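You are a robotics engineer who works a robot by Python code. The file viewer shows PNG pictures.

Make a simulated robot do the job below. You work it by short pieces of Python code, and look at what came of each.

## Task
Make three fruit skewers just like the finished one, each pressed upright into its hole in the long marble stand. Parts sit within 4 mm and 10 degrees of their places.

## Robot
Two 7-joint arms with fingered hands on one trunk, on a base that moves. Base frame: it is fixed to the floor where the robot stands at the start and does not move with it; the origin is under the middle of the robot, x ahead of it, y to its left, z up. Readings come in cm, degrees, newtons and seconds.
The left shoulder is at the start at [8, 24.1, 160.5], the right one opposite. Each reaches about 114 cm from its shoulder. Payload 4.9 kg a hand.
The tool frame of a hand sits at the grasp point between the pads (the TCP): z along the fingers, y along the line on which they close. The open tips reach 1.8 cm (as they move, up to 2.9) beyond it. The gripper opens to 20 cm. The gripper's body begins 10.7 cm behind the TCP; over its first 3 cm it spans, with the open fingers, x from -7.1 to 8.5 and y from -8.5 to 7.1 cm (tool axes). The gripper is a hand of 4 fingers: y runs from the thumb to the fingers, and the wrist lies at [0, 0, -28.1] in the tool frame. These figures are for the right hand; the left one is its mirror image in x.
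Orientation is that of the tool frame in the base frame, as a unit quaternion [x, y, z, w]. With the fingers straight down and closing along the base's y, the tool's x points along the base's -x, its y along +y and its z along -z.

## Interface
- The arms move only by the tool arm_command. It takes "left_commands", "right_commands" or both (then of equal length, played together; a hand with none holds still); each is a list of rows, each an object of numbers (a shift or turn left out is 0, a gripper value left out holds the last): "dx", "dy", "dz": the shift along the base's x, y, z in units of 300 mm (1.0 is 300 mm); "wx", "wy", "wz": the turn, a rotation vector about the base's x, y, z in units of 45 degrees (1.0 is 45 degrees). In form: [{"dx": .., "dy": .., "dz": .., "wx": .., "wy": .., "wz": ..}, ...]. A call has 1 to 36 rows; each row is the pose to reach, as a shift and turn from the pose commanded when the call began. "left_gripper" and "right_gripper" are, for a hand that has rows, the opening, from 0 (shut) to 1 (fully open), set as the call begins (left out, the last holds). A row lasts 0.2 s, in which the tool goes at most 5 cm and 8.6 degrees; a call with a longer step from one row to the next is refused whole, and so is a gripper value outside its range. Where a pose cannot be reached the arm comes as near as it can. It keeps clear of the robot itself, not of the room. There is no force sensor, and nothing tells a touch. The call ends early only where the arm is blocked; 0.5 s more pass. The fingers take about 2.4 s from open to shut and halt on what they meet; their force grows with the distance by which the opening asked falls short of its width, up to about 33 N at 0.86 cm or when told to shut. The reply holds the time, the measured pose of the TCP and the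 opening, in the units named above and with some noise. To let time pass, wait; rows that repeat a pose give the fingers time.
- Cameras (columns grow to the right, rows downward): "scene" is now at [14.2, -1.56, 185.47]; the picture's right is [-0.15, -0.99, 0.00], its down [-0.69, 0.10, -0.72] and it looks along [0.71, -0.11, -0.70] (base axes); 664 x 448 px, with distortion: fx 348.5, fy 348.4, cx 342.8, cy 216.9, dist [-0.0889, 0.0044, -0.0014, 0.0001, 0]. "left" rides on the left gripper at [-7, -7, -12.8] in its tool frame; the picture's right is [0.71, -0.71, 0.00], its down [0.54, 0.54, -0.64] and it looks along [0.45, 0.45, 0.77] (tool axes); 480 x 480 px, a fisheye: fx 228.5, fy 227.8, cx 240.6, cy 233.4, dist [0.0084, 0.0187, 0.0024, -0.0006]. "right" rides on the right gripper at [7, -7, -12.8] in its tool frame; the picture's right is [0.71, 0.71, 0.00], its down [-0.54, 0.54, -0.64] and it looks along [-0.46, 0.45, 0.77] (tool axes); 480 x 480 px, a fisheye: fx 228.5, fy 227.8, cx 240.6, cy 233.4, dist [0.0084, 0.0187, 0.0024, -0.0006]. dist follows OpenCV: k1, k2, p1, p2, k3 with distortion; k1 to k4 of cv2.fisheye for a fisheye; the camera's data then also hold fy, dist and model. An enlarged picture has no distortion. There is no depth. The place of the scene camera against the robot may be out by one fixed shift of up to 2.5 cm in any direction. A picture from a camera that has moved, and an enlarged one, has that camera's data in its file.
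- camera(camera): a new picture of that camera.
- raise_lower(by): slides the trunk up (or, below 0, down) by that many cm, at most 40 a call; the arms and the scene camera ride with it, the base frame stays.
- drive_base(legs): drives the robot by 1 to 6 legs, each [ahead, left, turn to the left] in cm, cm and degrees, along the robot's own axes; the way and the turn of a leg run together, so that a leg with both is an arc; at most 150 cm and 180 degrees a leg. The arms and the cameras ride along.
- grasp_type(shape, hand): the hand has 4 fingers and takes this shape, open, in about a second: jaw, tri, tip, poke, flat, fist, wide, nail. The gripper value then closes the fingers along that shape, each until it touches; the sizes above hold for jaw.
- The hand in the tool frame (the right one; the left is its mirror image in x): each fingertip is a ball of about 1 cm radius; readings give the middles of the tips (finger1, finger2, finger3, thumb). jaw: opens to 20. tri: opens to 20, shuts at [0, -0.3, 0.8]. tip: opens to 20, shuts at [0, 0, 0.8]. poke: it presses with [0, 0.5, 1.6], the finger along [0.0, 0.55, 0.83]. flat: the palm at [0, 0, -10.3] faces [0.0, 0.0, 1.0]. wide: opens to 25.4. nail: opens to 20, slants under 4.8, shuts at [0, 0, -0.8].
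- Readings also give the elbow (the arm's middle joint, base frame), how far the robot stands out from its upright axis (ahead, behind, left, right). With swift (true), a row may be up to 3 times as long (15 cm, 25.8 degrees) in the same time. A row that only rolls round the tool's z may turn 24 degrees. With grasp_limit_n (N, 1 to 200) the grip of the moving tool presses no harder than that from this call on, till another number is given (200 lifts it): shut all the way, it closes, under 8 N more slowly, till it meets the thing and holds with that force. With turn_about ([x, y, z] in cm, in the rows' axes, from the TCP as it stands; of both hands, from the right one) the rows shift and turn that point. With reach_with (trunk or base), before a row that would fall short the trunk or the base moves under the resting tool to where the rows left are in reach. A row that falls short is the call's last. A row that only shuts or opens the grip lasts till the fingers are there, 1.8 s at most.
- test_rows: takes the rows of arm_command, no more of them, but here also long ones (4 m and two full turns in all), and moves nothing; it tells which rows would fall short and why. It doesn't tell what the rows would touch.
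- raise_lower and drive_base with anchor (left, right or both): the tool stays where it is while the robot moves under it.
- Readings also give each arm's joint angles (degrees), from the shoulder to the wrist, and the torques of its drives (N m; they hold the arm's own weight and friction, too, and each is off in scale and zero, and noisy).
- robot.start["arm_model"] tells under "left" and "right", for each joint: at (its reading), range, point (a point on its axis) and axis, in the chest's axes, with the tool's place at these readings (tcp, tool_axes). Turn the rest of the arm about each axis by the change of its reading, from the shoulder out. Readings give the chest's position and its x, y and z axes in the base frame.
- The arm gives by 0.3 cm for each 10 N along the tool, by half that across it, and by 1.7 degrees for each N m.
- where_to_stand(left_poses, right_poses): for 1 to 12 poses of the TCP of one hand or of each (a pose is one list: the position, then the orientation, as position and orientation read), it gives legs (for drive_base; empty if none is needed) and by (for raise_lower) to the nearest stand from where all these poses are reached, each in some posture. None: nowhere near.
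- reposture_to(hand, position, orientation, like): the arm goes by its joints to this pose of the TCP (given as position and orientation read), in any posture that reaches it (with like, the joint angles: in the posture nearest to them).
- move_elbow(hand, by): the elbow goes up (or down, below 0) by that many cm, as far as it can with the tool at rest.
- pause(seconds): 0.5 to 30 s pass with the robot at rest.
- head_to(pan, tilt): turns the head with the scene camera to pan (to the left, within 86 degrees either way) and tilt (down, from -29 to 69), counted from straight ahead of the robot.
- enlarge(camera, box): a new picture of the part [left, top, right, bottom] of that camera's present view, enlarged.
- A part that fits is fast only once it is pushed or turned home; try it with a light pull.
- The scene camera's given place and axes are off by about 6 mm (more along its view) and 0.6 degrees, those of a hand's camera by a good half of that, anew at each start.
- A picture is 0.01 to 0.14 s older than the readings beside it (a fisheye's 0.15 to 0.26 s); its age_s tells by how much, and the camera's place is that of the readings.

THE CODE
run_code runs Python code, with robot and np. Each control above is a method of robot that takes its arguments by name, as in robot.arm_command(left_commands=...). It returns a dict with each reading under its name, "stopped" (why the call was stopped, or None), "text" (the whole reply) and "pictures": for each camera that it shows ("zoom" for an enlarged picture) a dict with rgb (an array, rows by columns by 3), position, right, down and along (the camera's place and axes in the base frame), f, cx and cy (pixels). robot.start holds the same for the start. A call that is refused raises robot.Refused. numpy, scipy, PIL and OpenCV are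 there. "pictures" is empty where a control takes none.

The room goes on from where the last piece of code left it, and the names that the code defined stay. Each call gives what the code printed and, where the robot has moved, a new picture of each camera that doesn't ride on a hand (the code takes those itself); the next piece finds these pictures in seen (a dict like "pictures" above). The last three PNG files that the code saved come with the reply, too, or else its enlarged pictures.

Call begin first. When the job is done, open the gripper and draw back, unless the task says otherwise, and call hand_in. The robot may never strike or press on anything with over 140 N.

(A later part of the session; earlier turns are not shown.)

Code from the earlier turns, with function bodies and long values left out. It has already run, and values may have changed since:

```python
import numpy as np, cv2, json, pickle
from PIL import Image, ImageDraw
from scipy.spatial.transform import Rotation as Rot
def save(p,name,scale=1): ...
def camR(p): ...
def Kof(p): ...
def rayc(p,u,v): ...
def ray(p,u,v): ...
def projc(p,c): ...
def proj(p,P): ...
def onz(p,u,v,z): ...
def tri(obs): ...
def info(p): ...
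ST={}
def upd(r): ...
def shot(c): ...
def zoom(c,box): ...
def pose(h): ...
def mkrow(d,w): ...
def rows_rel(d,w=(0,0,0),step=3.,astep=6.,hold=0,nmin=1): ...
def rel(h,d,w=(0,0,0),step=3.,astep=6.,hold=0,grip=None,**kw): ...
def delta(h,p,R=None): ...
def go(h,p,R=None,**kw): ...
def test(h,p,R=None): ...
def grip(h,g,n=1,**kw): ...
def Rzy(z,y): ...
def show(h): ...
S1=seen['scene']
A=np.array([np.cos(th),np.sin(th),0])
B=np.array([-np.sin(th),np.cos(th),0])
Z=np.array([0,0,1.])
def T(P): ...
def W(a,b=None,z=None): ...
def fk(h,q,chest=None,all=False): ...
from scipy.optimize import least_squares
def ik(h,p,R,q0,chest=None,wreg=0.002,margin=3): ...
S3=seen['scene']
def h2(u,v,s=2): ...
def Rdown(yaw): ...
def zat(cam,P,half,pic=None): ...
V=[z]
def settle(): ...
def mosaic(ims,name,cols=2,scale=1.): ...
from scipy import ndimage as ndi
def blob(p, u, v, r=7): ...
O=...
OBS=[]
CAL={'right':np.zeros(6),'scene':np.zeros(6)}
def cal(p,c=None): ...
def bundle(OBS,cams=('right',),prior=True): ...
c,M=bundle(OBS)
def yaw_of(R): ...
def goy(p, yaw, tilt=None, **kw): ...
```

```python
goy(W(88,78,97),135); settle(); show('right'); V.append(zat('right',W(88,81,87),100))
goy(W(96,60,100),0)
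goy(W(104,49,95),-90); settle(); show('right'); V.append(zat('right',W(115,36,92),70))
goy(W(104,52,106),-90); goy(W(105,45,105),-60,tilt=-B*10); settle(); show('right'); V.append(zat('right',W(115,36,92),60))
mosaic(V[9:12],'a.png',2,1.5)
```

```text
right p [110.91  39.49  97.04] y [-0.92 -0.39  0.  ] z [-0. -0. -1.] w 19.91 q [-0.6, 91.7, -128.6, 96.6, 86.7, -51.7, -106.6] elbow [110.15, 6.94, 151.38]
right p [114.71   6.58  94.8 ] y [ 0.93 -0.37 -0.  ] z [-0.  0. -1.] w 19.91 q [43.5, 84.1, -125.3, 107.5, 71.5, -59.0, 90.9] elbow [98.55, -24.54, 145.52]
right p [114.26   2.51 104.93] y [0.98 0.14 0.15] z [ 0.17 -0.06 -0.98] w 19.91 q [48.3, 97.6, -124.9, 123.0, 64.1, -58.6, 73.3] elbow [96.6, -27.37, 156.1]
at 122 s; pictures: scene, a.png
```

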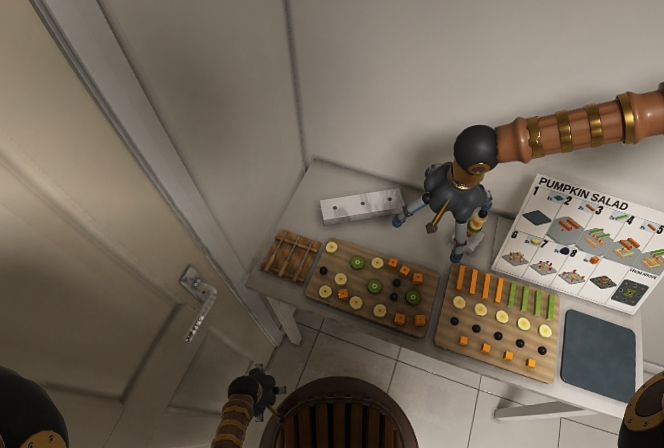

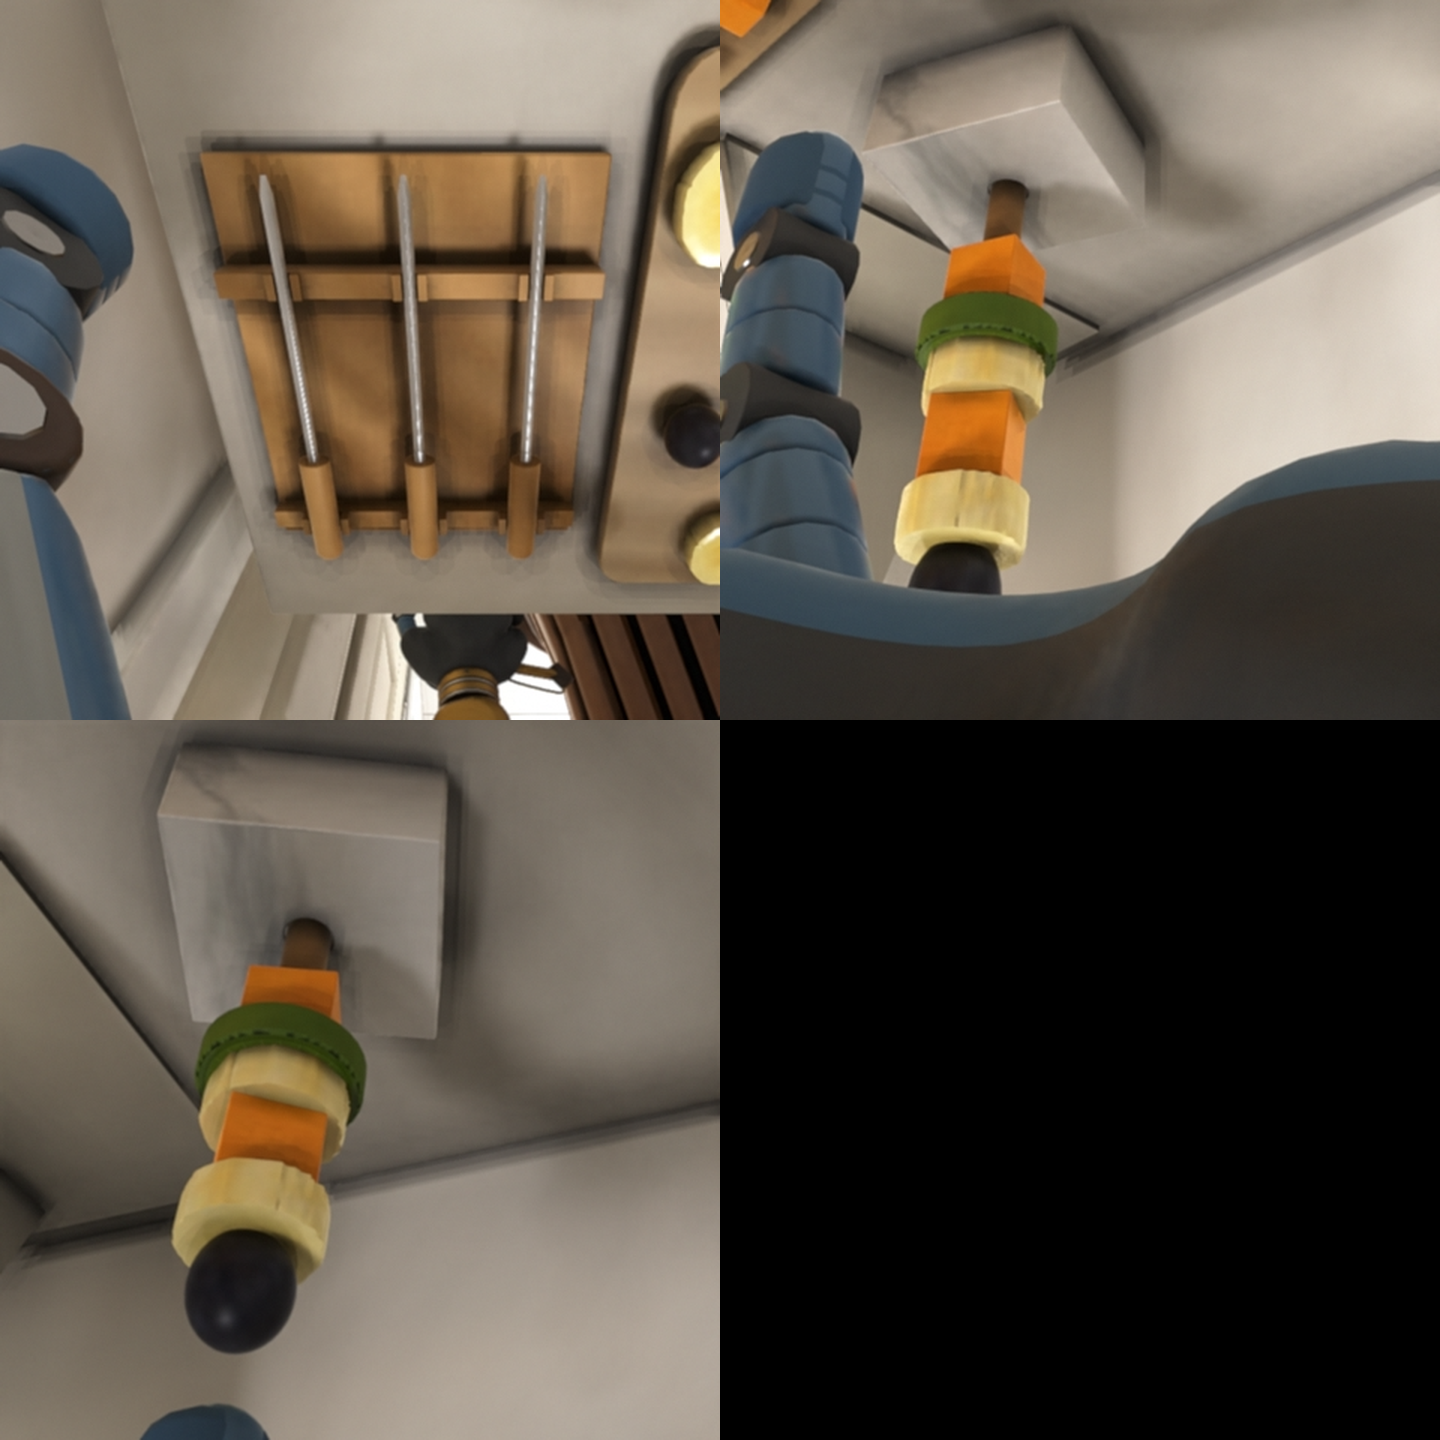

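```python
O2={5:(1.5,0,0,{'H3':(218,534),'H2':(376,453),'H1':(574,351),'sFL':(661,201),'sFLb':(627,182),'sBL':(705,375),'sBR':(202,608),'sFR':(103,517)}),
6:(1.5,720,0,{'H3':(885,471),'H2':(1056,473),'H1':(1254,475),'sFR':(781,411),'sBR':(838,519),'sBL':(1325,533)}),
7:(1.5,0,720,{'H2':(309,1038),'H1':(388,1225),'B1':(665,1210),'sFL':(485,1274),'sBL':(352,1304),'T3':(597,1294),'T2':(567,1347),'T1':(541,1395),'rBR':(600,1239),'rBL':(517,1392)}),
8:(1.5,720,720,{'B1':(807,850),'G1':(1098,818),'T3':(849,1052),'T2':(880,1152),'T1':(903,1227),'E3':(1262,1055),'E2':(1234,1155),'E1':(1215,1230),'N3':(1125,1054),'N2':(1117,1155),'N1':(1112,1230),'rBR':(829,957),'rFR':(1258,960),'tFL':(1291,1259)}),
9:(1.5,0,0,{'T1':(263,175),'T2':(403,175),'T3':(542,175),'N1':(313,466),'N2':(420,465),'N3':(525,465),'rBL':(202,154),'rBR':(610,155),'tFL':(272,612)}),
4:(1.5,720,720,{'G1':(1355,1131),'sFL':(1034,1253),'sBL':(930,1309),'T3':(1156,1252),'N3':(1333,1252),'N2':(1308,1315),'N1':(1290,1366),'E3':(1419,1253),'E2':(1387,1315),'E1':(1360,1366),'rBR':(1148,1197),'rBL':(1131,1368)}),
2:(1.5,720,0,{'G1':(969,535),'T3':(762,479),'G2':(1372,144)}),
1:(1.5,0,0,{'G1':(505,483),'G2':(113,104)}),
0:(2,0,0,{'G1':(557,747),'G2':(277,304),'G3':(385,218)}),
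3:(1.5,0,720,{'G2':(396,1174),'G3':(320,1189)}),
10:(1.5,720,0,{'mA':(1060,100),'mAb':(1066,25),'mB':(867,153),'mBb':(884,76),'mC':(1145,224),'c1':(1018,233),'c1l':(950,251),'c2':(1011,390),'c2l':(931,394)}),
11:(1.5,0,720,{'mA':(440,841),'mAb':(446,771),'mB':(159,813),'mBb':(184,745),'mC':(436,1038),'c1':(337,971),'c1l':(249,965),'c2':(327,1115),'c2l':(233,1092)})}
OBS=[o for o in OBS if not (o[0] is V[1] and o[1]=='H2')]
for i,(s,ox,oy,d) in O2.items():
    for k,(u,v) in d.items():
        u,v=h2(u-ox,v-oy,s); b=None
        if k[0] in 'HB': b=blob(V[i],u,v,17 if k[0]=='H' else 8)
        if b is None or np.hypot(b[0]-u,b[1]-v)>1.2: b=(u,v)
        OBS.append((V[i],k,*b))
c,M=bundle(OBS); CAL.update(c)
for k in M: print(k,T(M[k]),tri([(cal(o[0]),o[2],o[3]) for o in OBS if o[1]==k])[1].max().round(2))
```

```text
rms 0.055698688628797205 max 0.16957332783532697 T3 cal [-0.29 -0.3   0.28 -0.46 -0.04  0.14] sd [0.03 0.05 0.03 0.07 0.06 0.05]
B1 [95.28 70.5  87.19] 0.07
B2 [87.18 64.62 87.42] 0.07
B3 [82.47 67.23 87.4 ] 0.06
B4 [82.46 58.69 87.4 ] 0.05
B5 [82.54 52.16 87.39] 0.01
B6 [95.08 56.73 87.4 ] 0.09
C1 [83.24 62.5  88.29] 0.06
C4 [96.23 52.71 88.3 ] 0.04
C5 [95.18 49.01 88.24] 0.04
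C6 [94.35 45.12 88.27] 0.03
E1 [82.2  84.75 86.97] 0.01
E2 [82.26 80.46 87.09] 0.01
E3 [82.15 76.36 86.96] 0.03
G1 [87.8  70.   86.84] 0.14
G2 [91.31 50.07 86.99] 0.1
G3 [87.33 49.74 86.83] 0.01
H1 [107.43  73.9   88.24] 0.1
H2 [111.78  66.59  88.28] 0.05
H3 [116.    59.39  88.4 ] 0.02
K1 [93.48 62.02 87.08] 0.1
K2 [88.43 55.44 87.2 ] 0.05
K3 [88.99 44.99 87.19] 0.01
N1 [86.76 84.63 87.12] 0.03
N2 [86.79 80.45 87.12] 0.07
N3 [86.72 76.29 87.03] 0.06
T1 [96.02 84.5  87.1 ] 0.08
T2 [96.   80.39 87.  ] 0.07
T3 [96.03 76.25 86.95] 0.15
c1 [111.55  35.77  90.76] 0.05
c1l [110.51  33.91  91.03] 0.03
c2 [111.87  35.9   95.49] 0.01
c2l [110.51  34.25  95.52] 0.0
mA [110.16  38.98  88.38] 0.01
mAb [110.13  38.98  85.2 ] 0.01
mB [107.59  32.63  88.23] 0.09
mBb [107.52  32.63  85.04] 0.0
mC [116.55  36.26  88.29] 0.0
rBL [96.52 86.83 85.18] 0.05
rBR [96.43 74.06 85.17] 0.13
sBL [108.28  78.99  88.38] 0.06
sBR [120.97  57.83  88.43] 0.04
sFL [102.45  75.39  88.4 ] 0.05
sFR [115.12  54.29  88.31] 0.01
tFL [77.35 88.84 84.95] 0.08
at 122 s; pictures: none, as the robot has not moved
```

```python
goy(W(92,50,112),0); 
robot.move_elbow(hand='right',by=-20); settle(); show('right')
Sc=shot('scene'); Sc['cam']='scene'
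def vp(i,u,v,ox=0,oy=0,s=1.5): return (cal(V[i]),*h2(u-ox,v-oy,s))
# wall corner as a vertical line
rs=[ray(S1,280,100),ray(Sc,296,100),ray(S3,280,100),ray(*vp(6,1247,700,720,0))]
Aq=[];bq=[]
for o,d in rs:
    n=np.array([-d[1],d[0]]); n/=np.linalg.norm(n); Aq.append(n); bq.append(n@o[:2])
x=np.linalg.lstsq(np.array(Aq),np.array(bq),rcond=None)[0]; print('corner',T([*x,0]),np.array(Aq)@x-bq)
print('table back edge',T(onz(*vp(5,300,618),85)),T(onz(*vp(5,600,620),85)),T(onz(*vp(6,1210,662,720),85)))
print('rail',T(onz(*vp(9,340,273),86.8)),T(onz(*vp(9,340,299),86.8)),T(onz(*vp(9,340,250),85.3)))
for i,ox,oy,e in [(11,0,720,[((249,965),(337,971),90.9),((233,1092),(327,1115),95.5),((159,813),(440,841),88.3)]),(10,720,0,[((950,251),(1018,233),90.9),((931,394),(1011,390),95.5),((867,153),(1060,100),88.3)])]:
    for a,b,z in e:
        d=T(onz(*vp(i,*b,ox,oy),z)-onz(*vp(i,*a,ox,oy),z)); print(i,z,np.linalg.norm(d),np.degrees(np.arctan2(d[1],d[0])))
print('handle dia',np.linalg.norm(onz(*vp(9,407,490),87)-onz(*vp(9,438,490),87)),'blade',np.linalg.norm(onz(*vp(9,400,230),87)-onz(*vp(9,411,230),87)))
print('hole dia',np.linalg.norm(onz(*vp(5,360,453),88.3)-onz(*vp(5,392,453),88.3)))
zs1=zat('scene',W(92,62,87),52,Sc); save(zs1,'a.png',2)
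im=Image.fromarray(zs1['rgb']).resize((1328,894),Image.LANCZOS); d=ImageDraw.Draw(im)
for k in M:
    u,v=proj(zs1,M[k])*2+.5; d.ellipse([u-2,v-2,u+2,v+2],fill='red'); d.text((u+4,v),k,fill='blue')
im.save('a.png')
```

```text
right p [104.31  11.91 112.01] y [0.37 0.93 0.  ] z [ 0.  0. -1.] w 19.91 q [52.1, 79.2, -103.9, 134.1, 72.3, -87.7, 13.9] elbow [94.38, -28.34, 142.91]
corner [127.66  94.48   0.  ] [-0.37 -0.3   0.44  0.24]
table back edge [125.39  62.43  85.  ] [125.65  80.55  85.  ] [125.51  88.14  85.  ]
rail [93.45 82.66 86.8 ] [92.67 82.77 86.8 ] [93.84 82.84 85.3 ]
11 90.9 2.161606878679242 67.51216170752252
11 95.5 2.1310178659287686 51.147224339762545
11 88.3 6.866782278586857 66.35390992290337
10 90.9 2.3561314089463927 69.28659016606386
10 95.5 2.1539218764870176 51.57698176672196
10 88.3 6.726938055992229 67.34559109538023
handle dia 1.2636308735550539 blade 0.34344817529751676
hole dia 1.3344639281559234
at 126 s; pictures: scene, a.png
```

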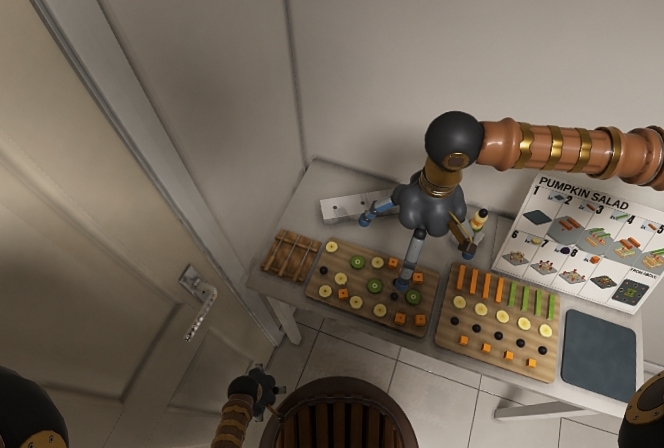

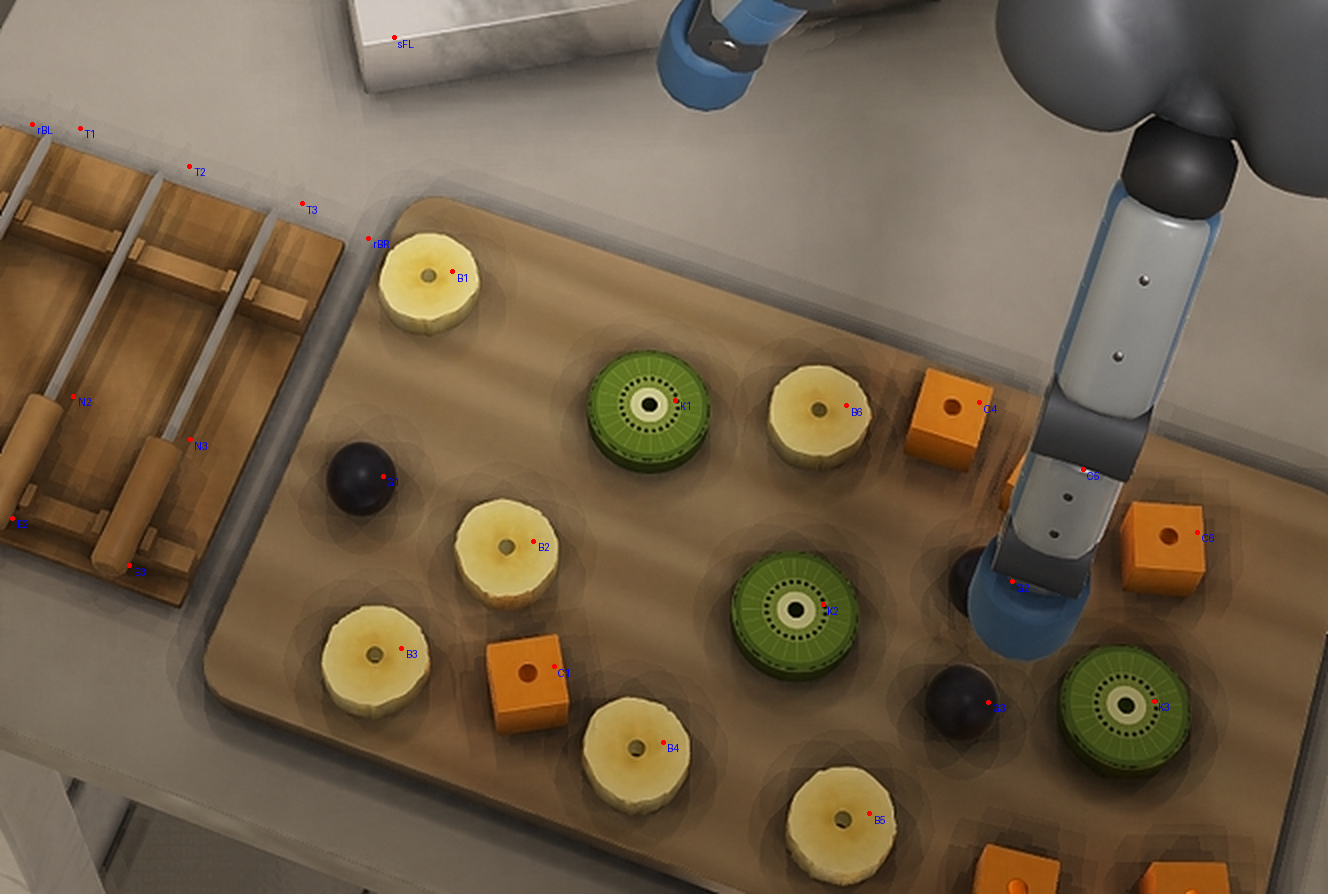

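```python
for k,(u,v) in dict(B1=(428,275),K1=(649,404),B6=(819,409),C4=(952,406),C6=(1168,536),K2=(795,609),B2=(506,546),B3=(374,654),C1=(527,672),B4=(636,747),B5=(843,819),K3=(1126,705),sFL=(361,46),T2=(161,172),T3=(275,210)).items():
    u,v=h2(u,v); b=blob(zs1,u,v,10) if k[0] in 'BKC' else None
    if b is None or np.hypot(b[0]-u,b[1]-v)>1.2: b=(u,v)
    OBS.append((zs1,k,*b))
goy(W(88,62,108),90); settle()
zs2=zat('scene',W(113,58,88),45); save(zs2,'a.png',2)
TILT=22
def Rpick(roll=0): return Rot.from_rotvec(A*np.radians(roll))*Rot.from_rotvec(B*np.radians(TILT))*Rdown(135)
def Rins(az,roll=0): return Rot.from_rotvec(Z*np.radians(az))*Rot.from_rotvec(-B*np.radians(90))*Rpick(0)
q=ST['right_joint angles']
for b in (76.3,84.6):
    qq,e=ik('right',W(89.6,b,87.5),Rpick(6),q); P,TR,pts,ax=fk('right',qq,all=True); print('pick',qq,e,'elbow',T(pts[3]),'wrist',T(pts[5]))
for k in ('H1','H2','H3'):
    q2,e=ik('right',M[k]+Z*6,Rins(31),qq); P,TR,pts,ax=fk('right',q2,all=True); print(k,q2,e,'elbow',T(pts[3]),'wrist',T(pts[5]),T(TR[:,2]))
print(test('right',W(89.6,84.6,87.5),Rpick(6))['text'])
```

```text
pick [  15.95   60.01 -105.39   76.13   87.1   -66.19 -145.77] 0.0018681936739882595 elbow [ 96.13  35.46 129.27] wrist [100.12  73.58 113.38]
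pick [   2.5    59.51  -98.06   61.23   90.13  -67.28 -149.53] 0.0025907286752035567 elbow [ 93.5   44.17 129.38] wrist [100.12  81.88 113.39]
H1 [  20.18   65.86 -135.73   96.69  -19.67  -76.14 -100.36] 0.0016925966430716868 elbow [ 97.95  31.56 131.58] wrist [ 85.12  60.5  104.76] [ 0.79  0.48 -0.37]
H2 [  32.02   66.86 -138.17   99.26  -26.25  -69.72 -101.26] 0.0019149588363340895 elbow [ 98.01  23.18 132.16] wrist [ 89.47  53.18 104.8 ] [ 0.79  0.48 -0.37]
H3 [  44.18   67.11 -138.48   99.79  -32.94  -60.72 -102.89] 0.002231064021954259 elbow [ 96.06  14.9  132.3 ] wrist [ 93.69  45.99 104.92] [ 0.79  0.48 -0.37]
every row is in reach
right fingertips at the last pose, as now bent (base frame): [[118.3, 35.5, 82.9], [104.8, 40.3, 88.6], [110.6, 54.6, 90.3], [124.2, 49.8, 84.5]]
at 130 s; pictures: scene, a.png
```

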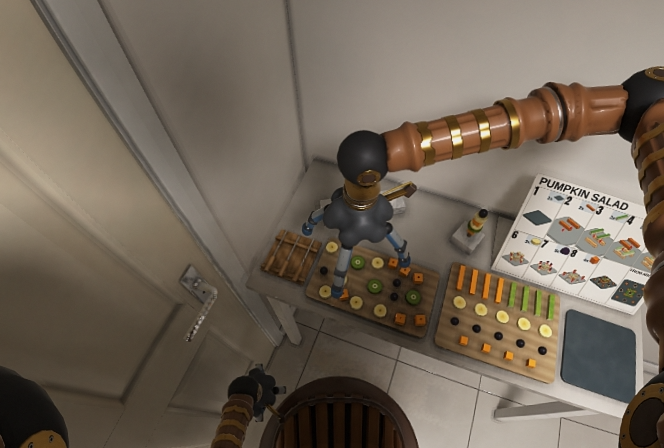

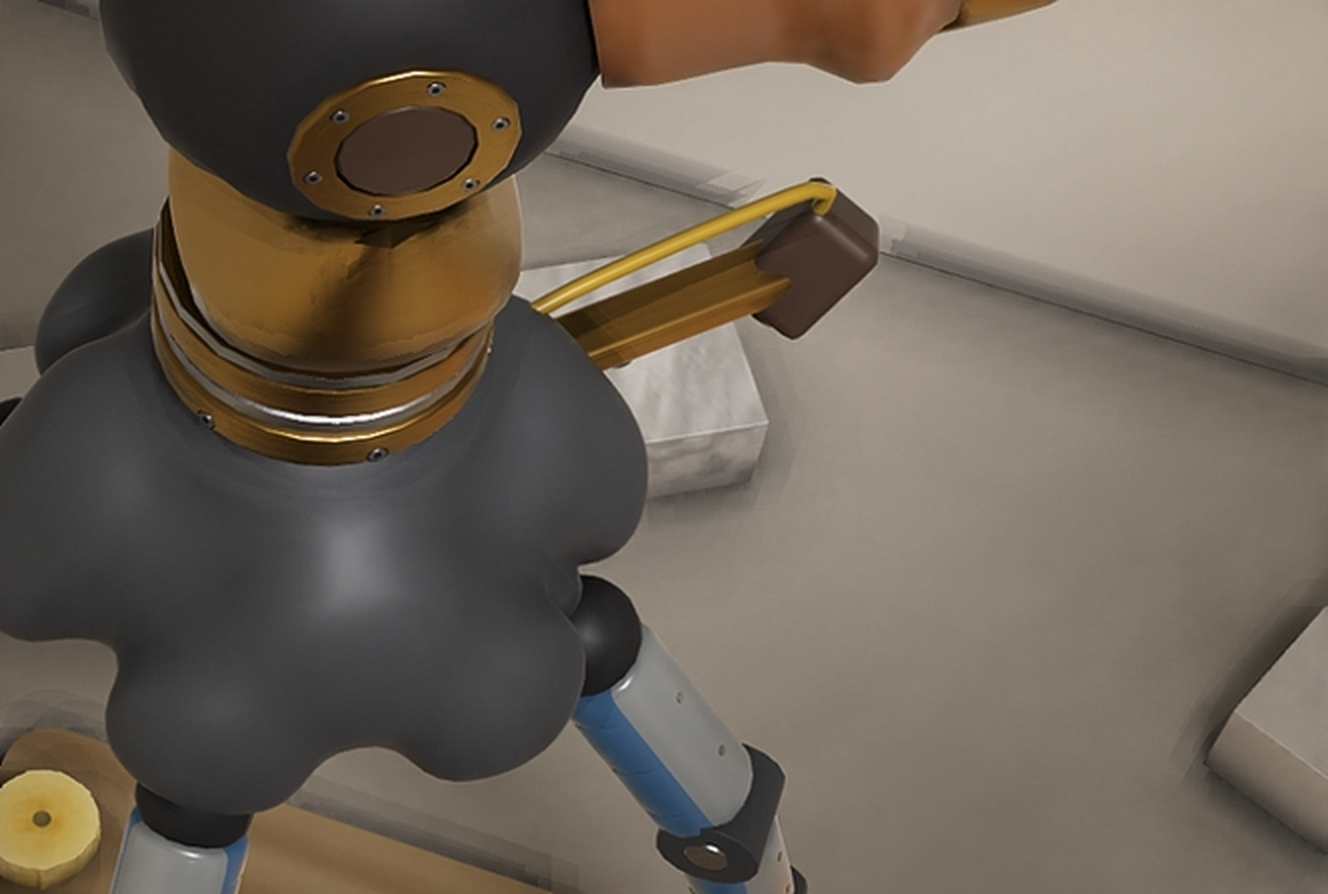

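```python
TILT=18
def gw(w,h='right',**kw):
    r=grip(h,w/20.,**kw); settle(); return r
def tips(h='right'):
    p,R=pose(h); return R.apply(np.array(ST[h+'_fingertips']))+p
gw(2.3); print(ST['right_fingertips'])
G=W(88.8,76.29,87.03); Rp=Rpick(0); zt=Rp.as_matrix()[:,2]
go('right',G-0.8*zt+Z*7,Rp); settle(); show('right'); print(T(tips()))
f=shot('right'); f['cam']='right'; save(f,'a.png',2)
z=zat('right',G+Z*3,75,f); save(z,'b.png',2); zh=z
zs2=zat('scene',W(100,70,92),60); save(zs2,'c.png',2)
```

```text
[[2.11, 0.01, 0.8], [0.04, 2.1, 0.82], [-2.09, 0.03, 0.81], [-0.07, -2.07, 0.78]]
right p [111.03  37.45  94.64] y [-0.89 -0.4   0.22] z [-0.29  0.11 -0.95] w 2.3 q [13.6, 70.6, -108.8, 86.0, 89.6, -69.2, -132.3] elbow [106.34, -2.56, 136.48]
[[90.09 74.81 93.43]
 [87.28 74.8  94.31]
 [87.24 77.77 94.32]
 [90.02 77.83 93.46]]
at 137 s; pictures: scene, a.png, b.png, c.png
```

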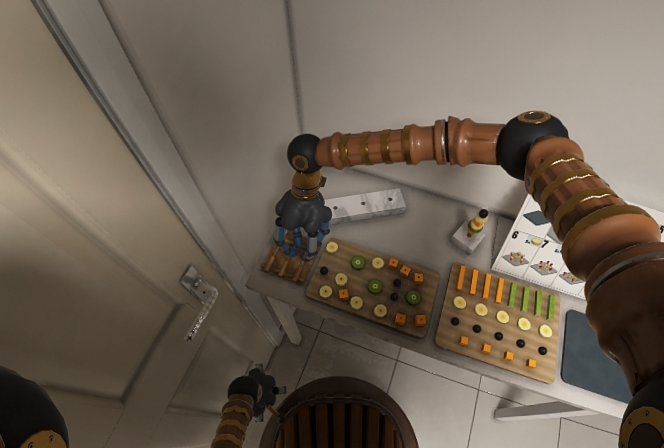

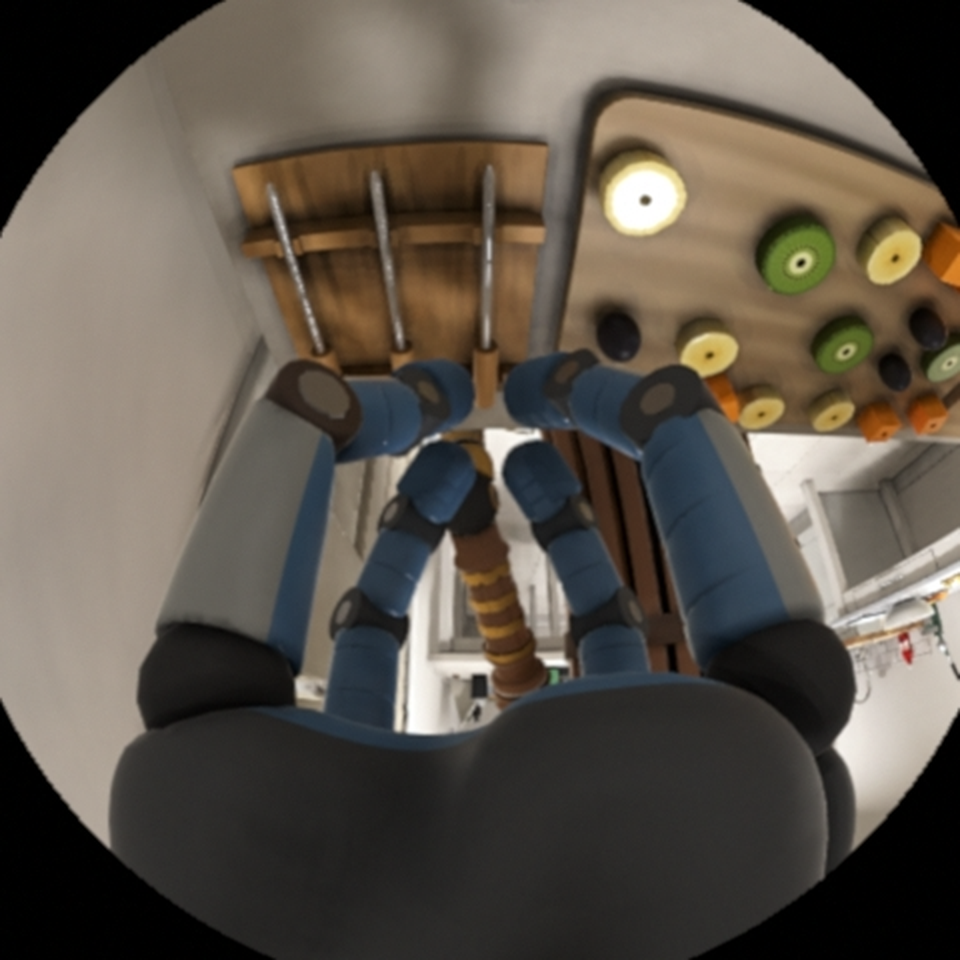

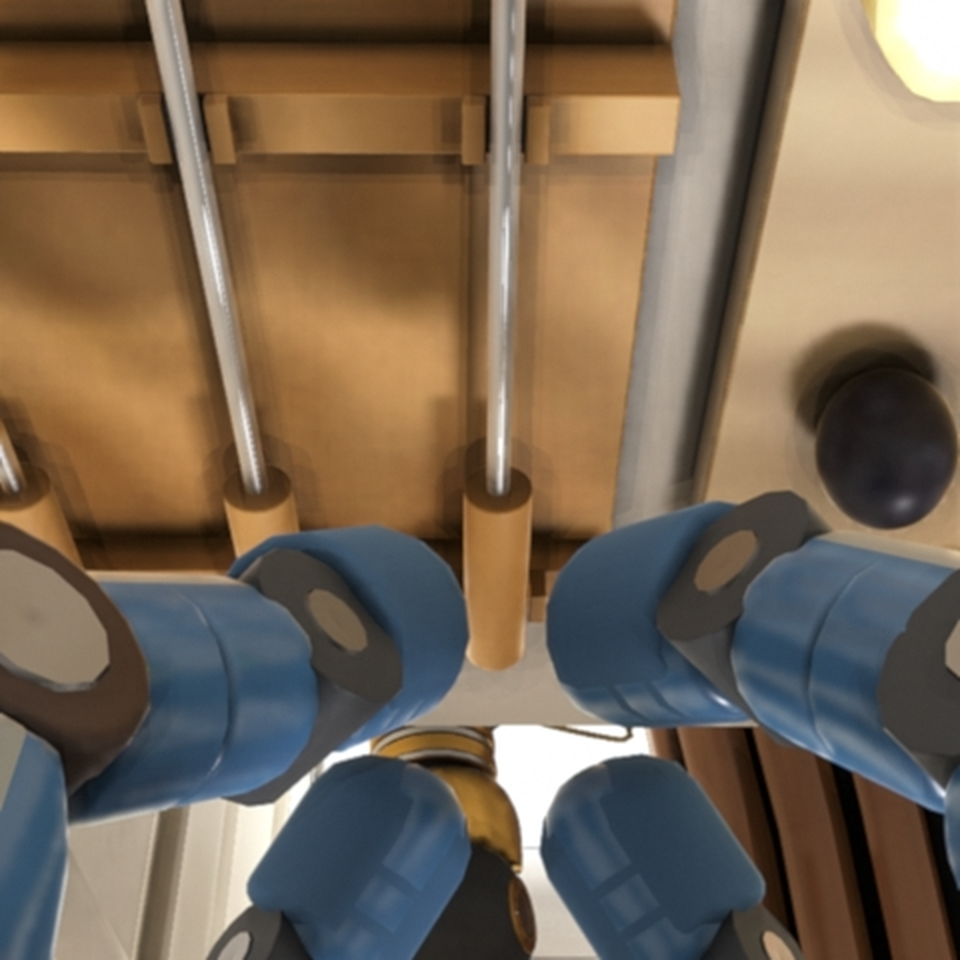

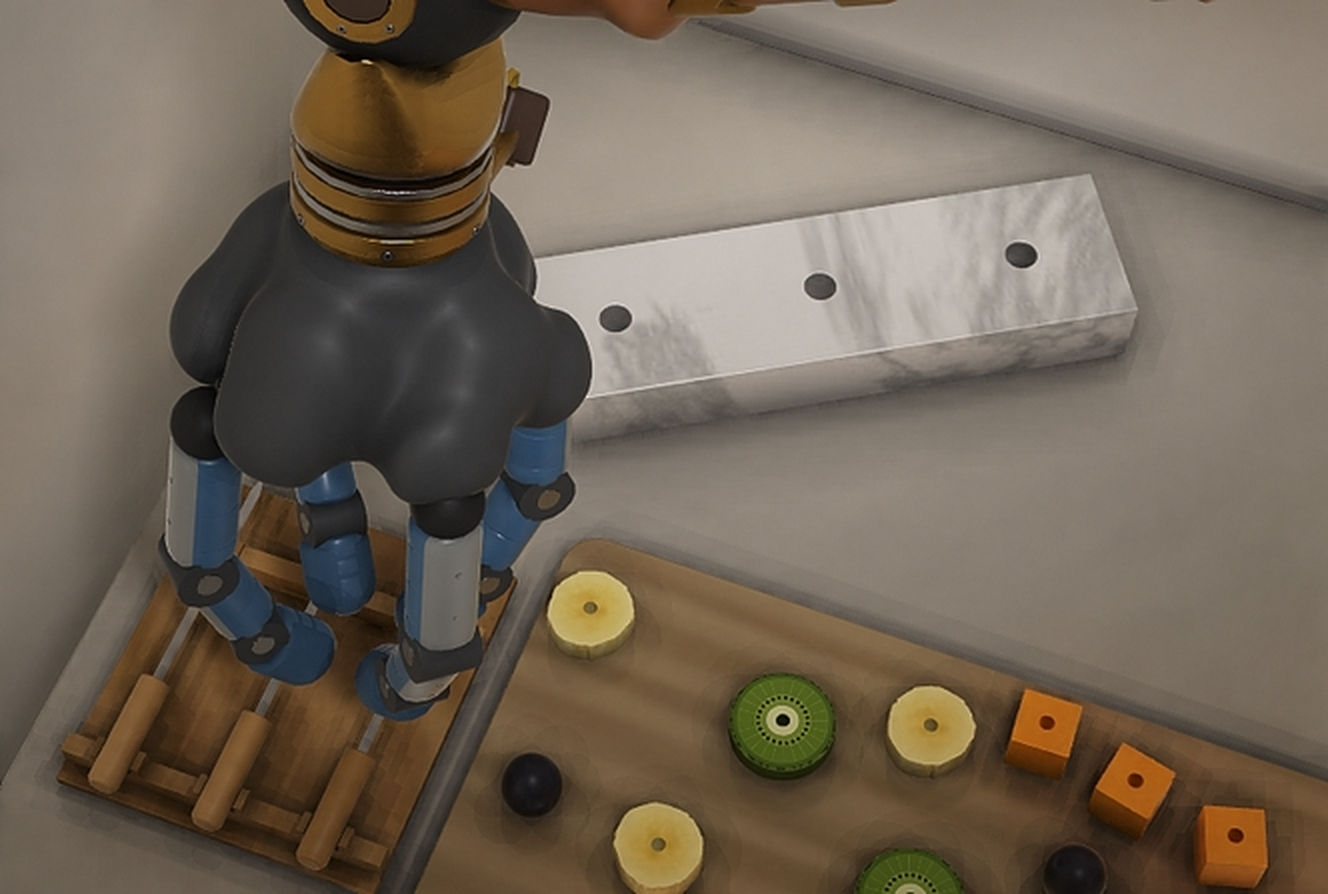

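```python
for k,(u,v) in dict(H1=(615,318),H2=(820,286),H3=(1020,255),sFR=(1137,311),sBR=(1089,175),B1=(590,607),K1=(782,720),B6=(930,724),C4=(1046,722),C5=(1135,780),C6=(1235,835),B2=(658,844)).items():
    u,v=h2(u,v); b=blob(zs2,u,v,14 if k[0]=='H' else 8) if k[0] in 'HBKC' else None
    if b is None or np.hypot(b[0]-u,b[1]-v)>1.2: b=(u,v)
    OBS.append((zs2,k,*b))
OBS+=[(zh,'N3',*h2(499,488)),(zh,'N2',*h2(257,487))]
c,M=bundle(OBS,cams=('right','scene')); CAL.update(c)
for k in ('H1','H2','H3','N3','T3'): print(k,T(M[k]))
def tray(p,u,v):
    o,d=ray(cal(p),u,v); P,R=p['tcp'] if 'tcp' in p else pose('right'); return R.inv().apply(o-P),R.inv().apply(d)
def tplane(p,u,v,ax,val):
    o,d=tray(p,u,v); return o+d*(val-o[ax])/d[ax]
print('f1 PIP',tplane(f,*h2(657,398),1,-1.2),'DIP',tplane(f,*h2(566,371),1,-1.2))
print('th PIP',tplane(f,*h2(323,393),0,1.2),'DIP',tplane(f,*h2(427,391),0,1.2))
def draw(p,pts,name=None,s=2,circ=None):
    im=Image.fromarray(p['rgb']); im=im.resize((int(im.width*s),int(im.height*s)),Image.LANCZOS); d=ImageDraw.Draw(im); pc=cal(p)
    for P in pts:
        u,v=(proj(pc,P)+.5)*s-.5; d.ellipse([u-2,v-2,u+2,v+2],fill='red')
    for (P,r) in (circ or []):
        w=P-pc['position']; w/=np.linalg.norm(w); e1=np.cross(w,[.3,.5,.8]); e1/=np.linalg.norm(e1); e2=np.cross(w,e1)
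        pp=[tuple((proj(pc,P+r*(e1*np.cos(t)+e2*np.sin(t)))+.5)*s-.5) for t in np.linspace(0,2*np.pi,40)]; d.line(pp,fill='lime')
    if name: im.save(name)
    return np.array(im)
draw(zh,[M['N3'],M['N2'],(M['N3']+M['T3'])/2],'a.png',circ=[(t,1.) for t in tips()])
draw(zs2,[M['N3'],M['N2'],M['H1'],M['H2'],M['H3']],'b.png',circ=[(t,1.) for t in tips()]);
```

```text
rms 0.05270038252691572 max 0.16284795588258555 G1 cal [-0.28 -0.29  0.29 -0.44 -0.06  0.13  0.12 -0.22 -0.02 -0.04  0.47  0.09] sd [0.03 0.05 0.03 0.07 0.06 0.05 0.41 0.38 0.15 0.21 0.23 0.11]
H1 [107.44  73.91  88.22]
H2 [111.79  66.59  88.26]
H3 [116.03  59.38  88.37]
N3 [86.73 76.3  86.93]
T3 [96.03 76.25 86.93]
f1 PIP [ 6.07 -1.2  -4.52] DIP [ 4.22 -1.2  -1.01]
th PIP [ 1.2  -6.24 -4.51] DIP [ 1.2  -3.71 -1.54]
at 137 s; pictures: a.png, b.png
```

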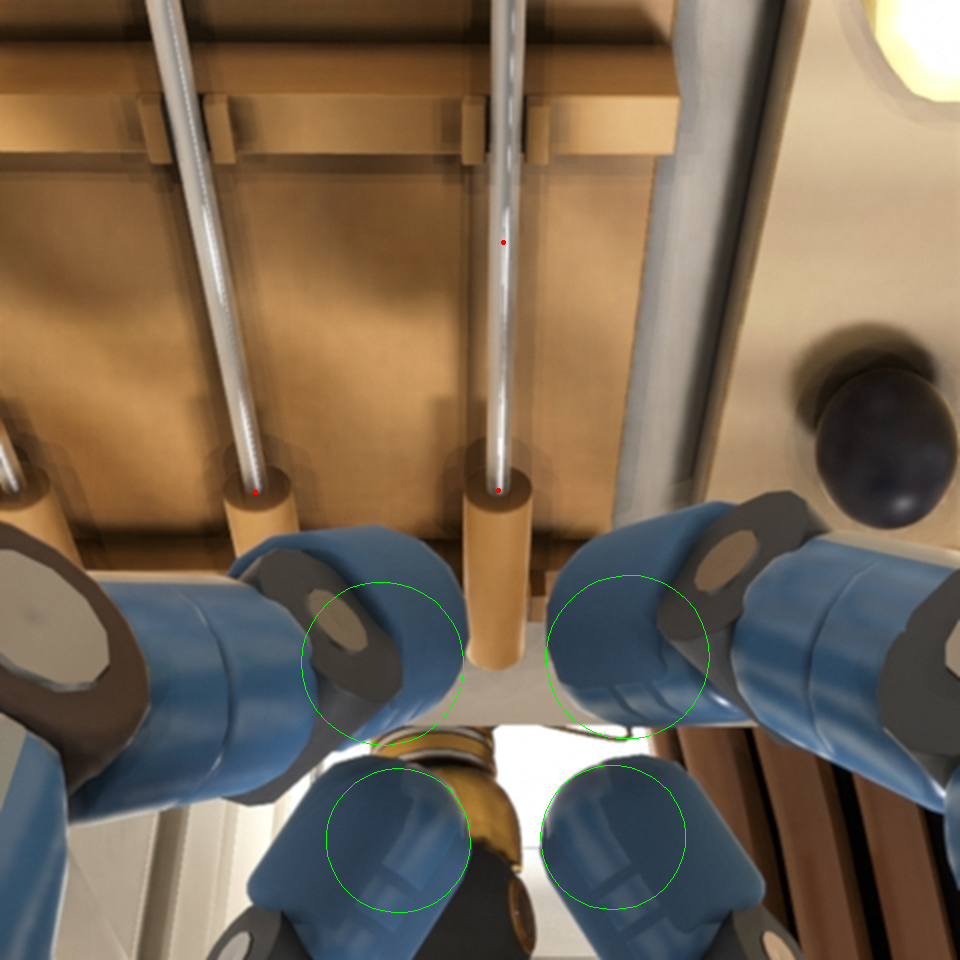

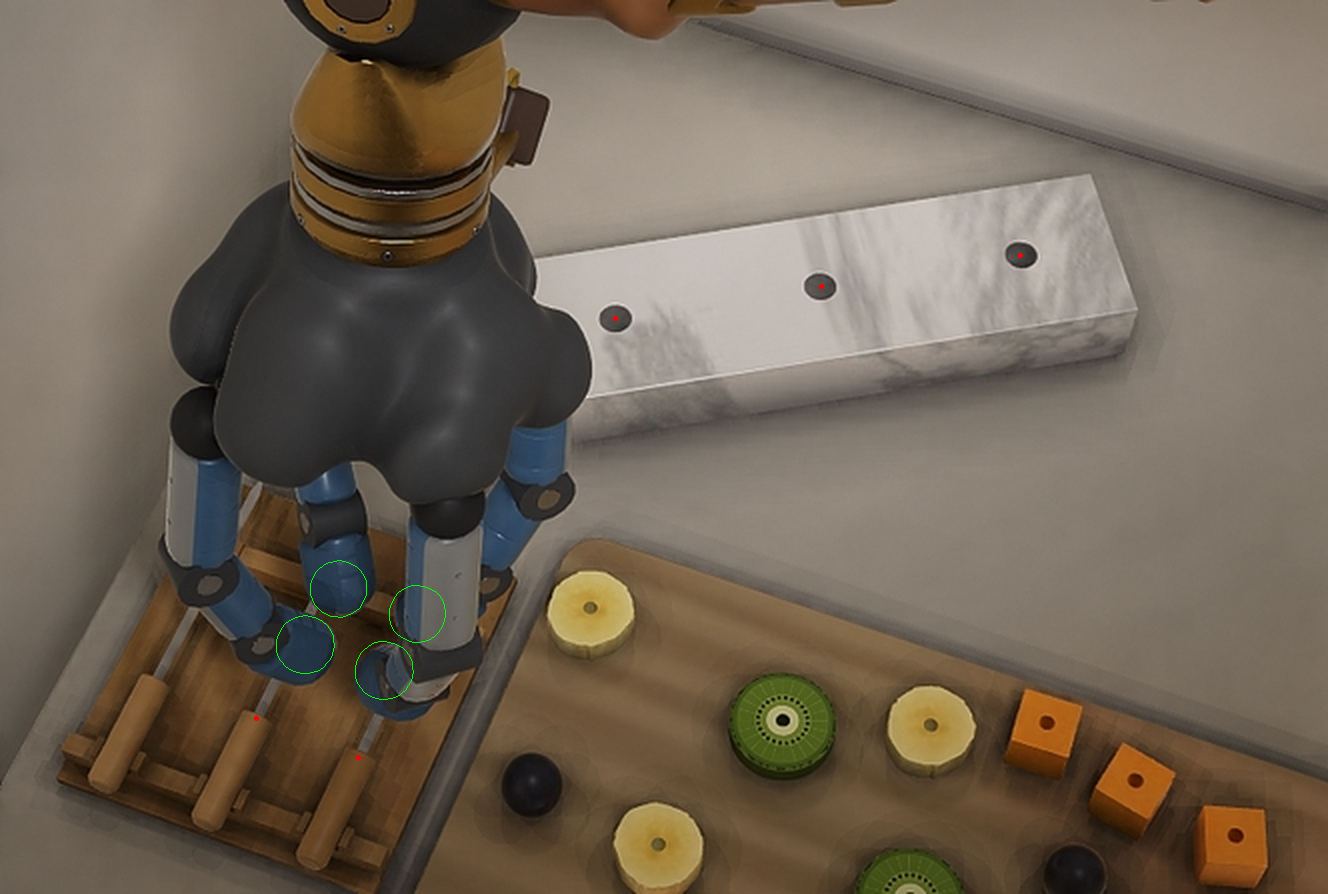

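```python
def fine(p,R,tol=0.04,n=3,**kw):
    for i in range(n):
        d,w=delta('right',p,R)
        if np.linalg.norm(d)<tol and np.degrees(np.linalg.norm(w))<0.25: break
        rel('right',d,w,hold=1,**kw); settle()
    d,w=delta('right',p,R); return d,np.degrees(w)
G=W(88.7,76.29,87.05)
go('right',G-0.8*zt+Z*2.5,Rp,step=1.5); settle(); print(fine(G-0.8*zt+Z*2.2,Rp))
rel('right',-Z*2.2,step=0.5); settle(); print(delta('right',G-0.8*zt,Rp)); print(T(tips()),ST['right_joint torques'])
z=zat('right',G,55); draw(z,[G],'a.png',circ=[(t,1.) for t in tips()])
zs=zat('scene',G,32); save(zs,'b.png',1.5)
```

```text
(array([0.03, 0.04, 0.08]), array([-0.08, -0.05, -0.13]))
(array([-0.02, -0.12, -0.06]), array([-0.,  0., -0.]))
[[90.09 74.91 86.65]
 [87.29 74.89 87.53]
 [87.24 77.86 87.57]
 [90.03 77.92 86.7 ]] [1.02, 24.98, 6.36, 4.33, 0.93, 0.15, -0.27]
at 144 s; pictures: scene, a.png, b.png
```

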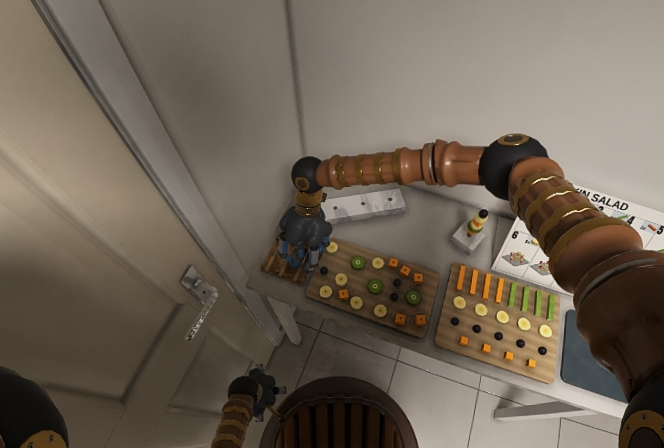

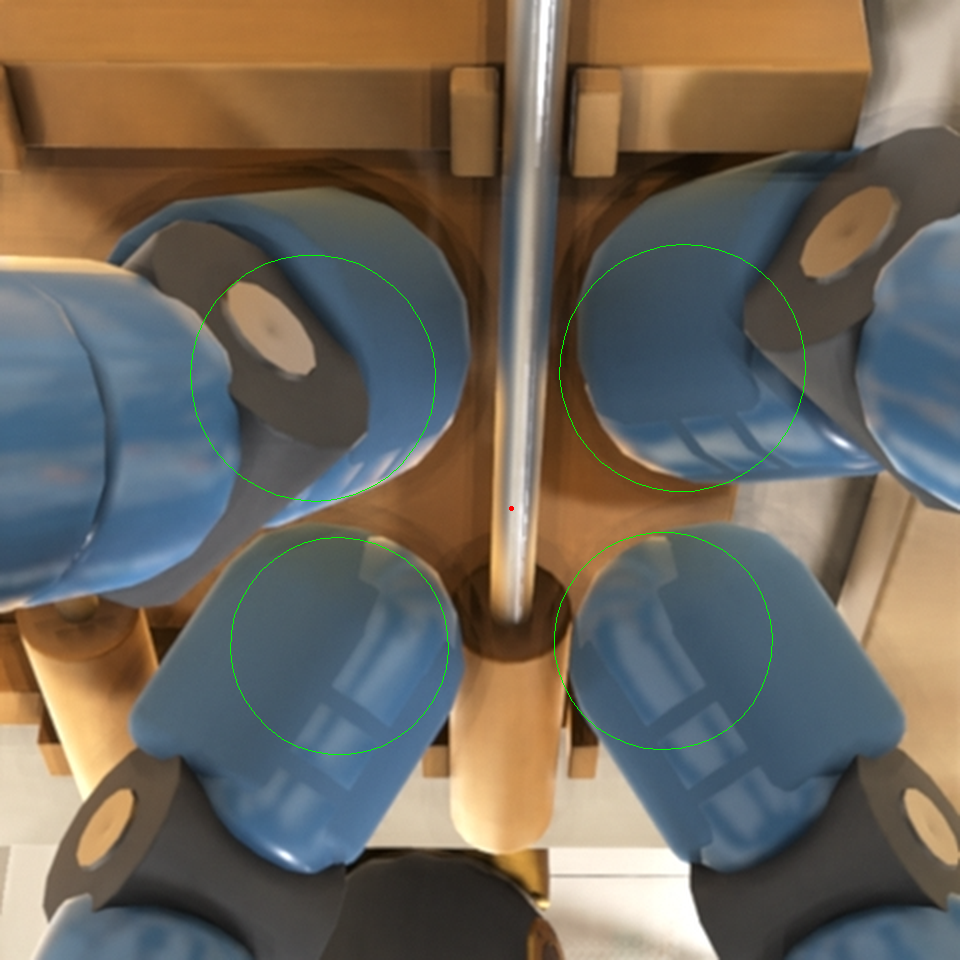

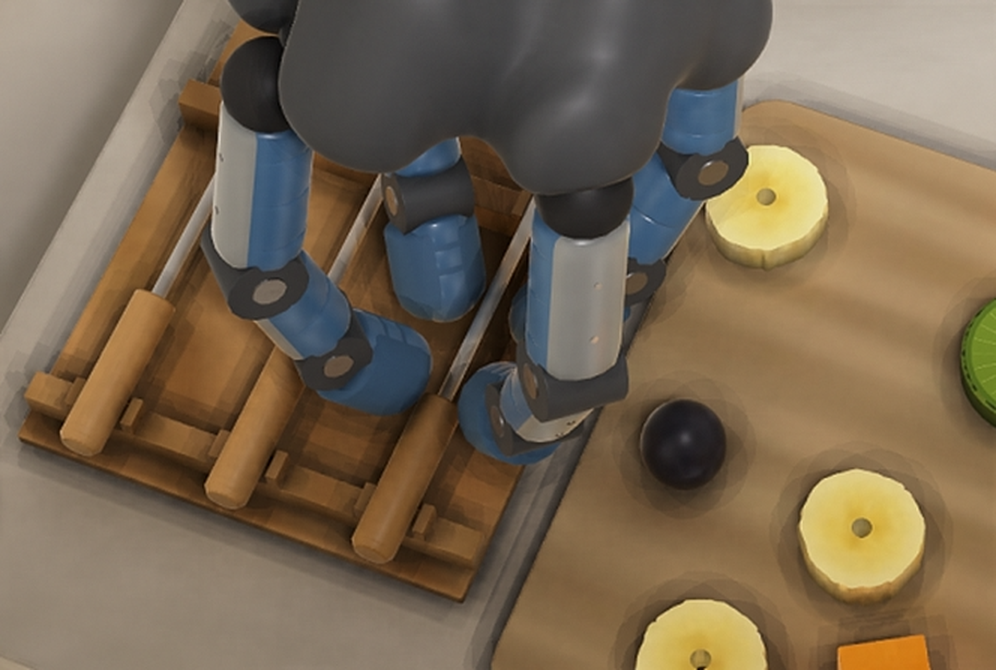

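```python
allp=V+[zh,z]
cp=np.array([p['tcp'][1].inv().apply(p['position']-p['tcp'][0]) for p in allp]); print(cp.mean(0),cp.std(0)); print(cp)
cr=Rot.from_matrix([p['tcp'][1].inv().as_matrix()@camR(p) for p in allp]); RCT=cr.mean(); print(RCT.as_matrix(),np.degrees((cr*RCT.inv()).as_rotvec()).std(0)); PCT=cp.mean(0)
grip('right',0.0,grasp_limit_n=15); settle(); settle(); print(ST['right_width'],ST['right_fingertips'])
z1=zat('right',G,55)
rel('right',Z*2.5,step=0.5); settle(); print(ST['right_width'],ST['right_fingertips'])
z2=zat('right',G+Z*2.5,55); zs=zat('scene',G+Z*2.5,32); mosaic([z1,z2],'a.png',2,1.5); save(zs,'b.png',1.5)
```

```text
[  7.    -7.   -12.88] [0.1  0.08 0.05]
[[  7.06  -7.03 -12.94]
 [  7.19  -7.1  -12.99]
 [  7.12  -7.07 -12.91]
 [  6.87  -6.95 -12.86]
 [  6.93  -7.09 -12.89]
 [  6.82  -7.02 -12.88]
 [  6.94  -7.04 -12.84]
 [  7.    -7.09 -12.92]
 [  6.94  -6.9  -12.85]
 [  7.09  -6.93 -12.88]
 [  6.94  -6.98 -12.88]
 [  7.01  -7.07 -12.83]
 [  7.03  -6.98 -12.82]
 [  7.08  -6.8  -12.81]]
[[ 0.71 -0.54 -0.45]
 [ 0.71  0.54  0.45]
 [ 0.   -0.64  0.77]] [0.09 0.06 0.08]
0.67 [[1.23, 0.11, 0.76], [0.16, 1.17, 0.8], [-1.11, -0.13, 0.69], [-0.01, -1.06, 0.7]]
0.62 [[1.03, -0.17, 0.58], [-0.04, 0.99, 0.65], [-1.11, -0.13, 0.69], [-0.05, -0.96, 0.73]]
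at 148 s; pictures: scene, a.png, b.png
```

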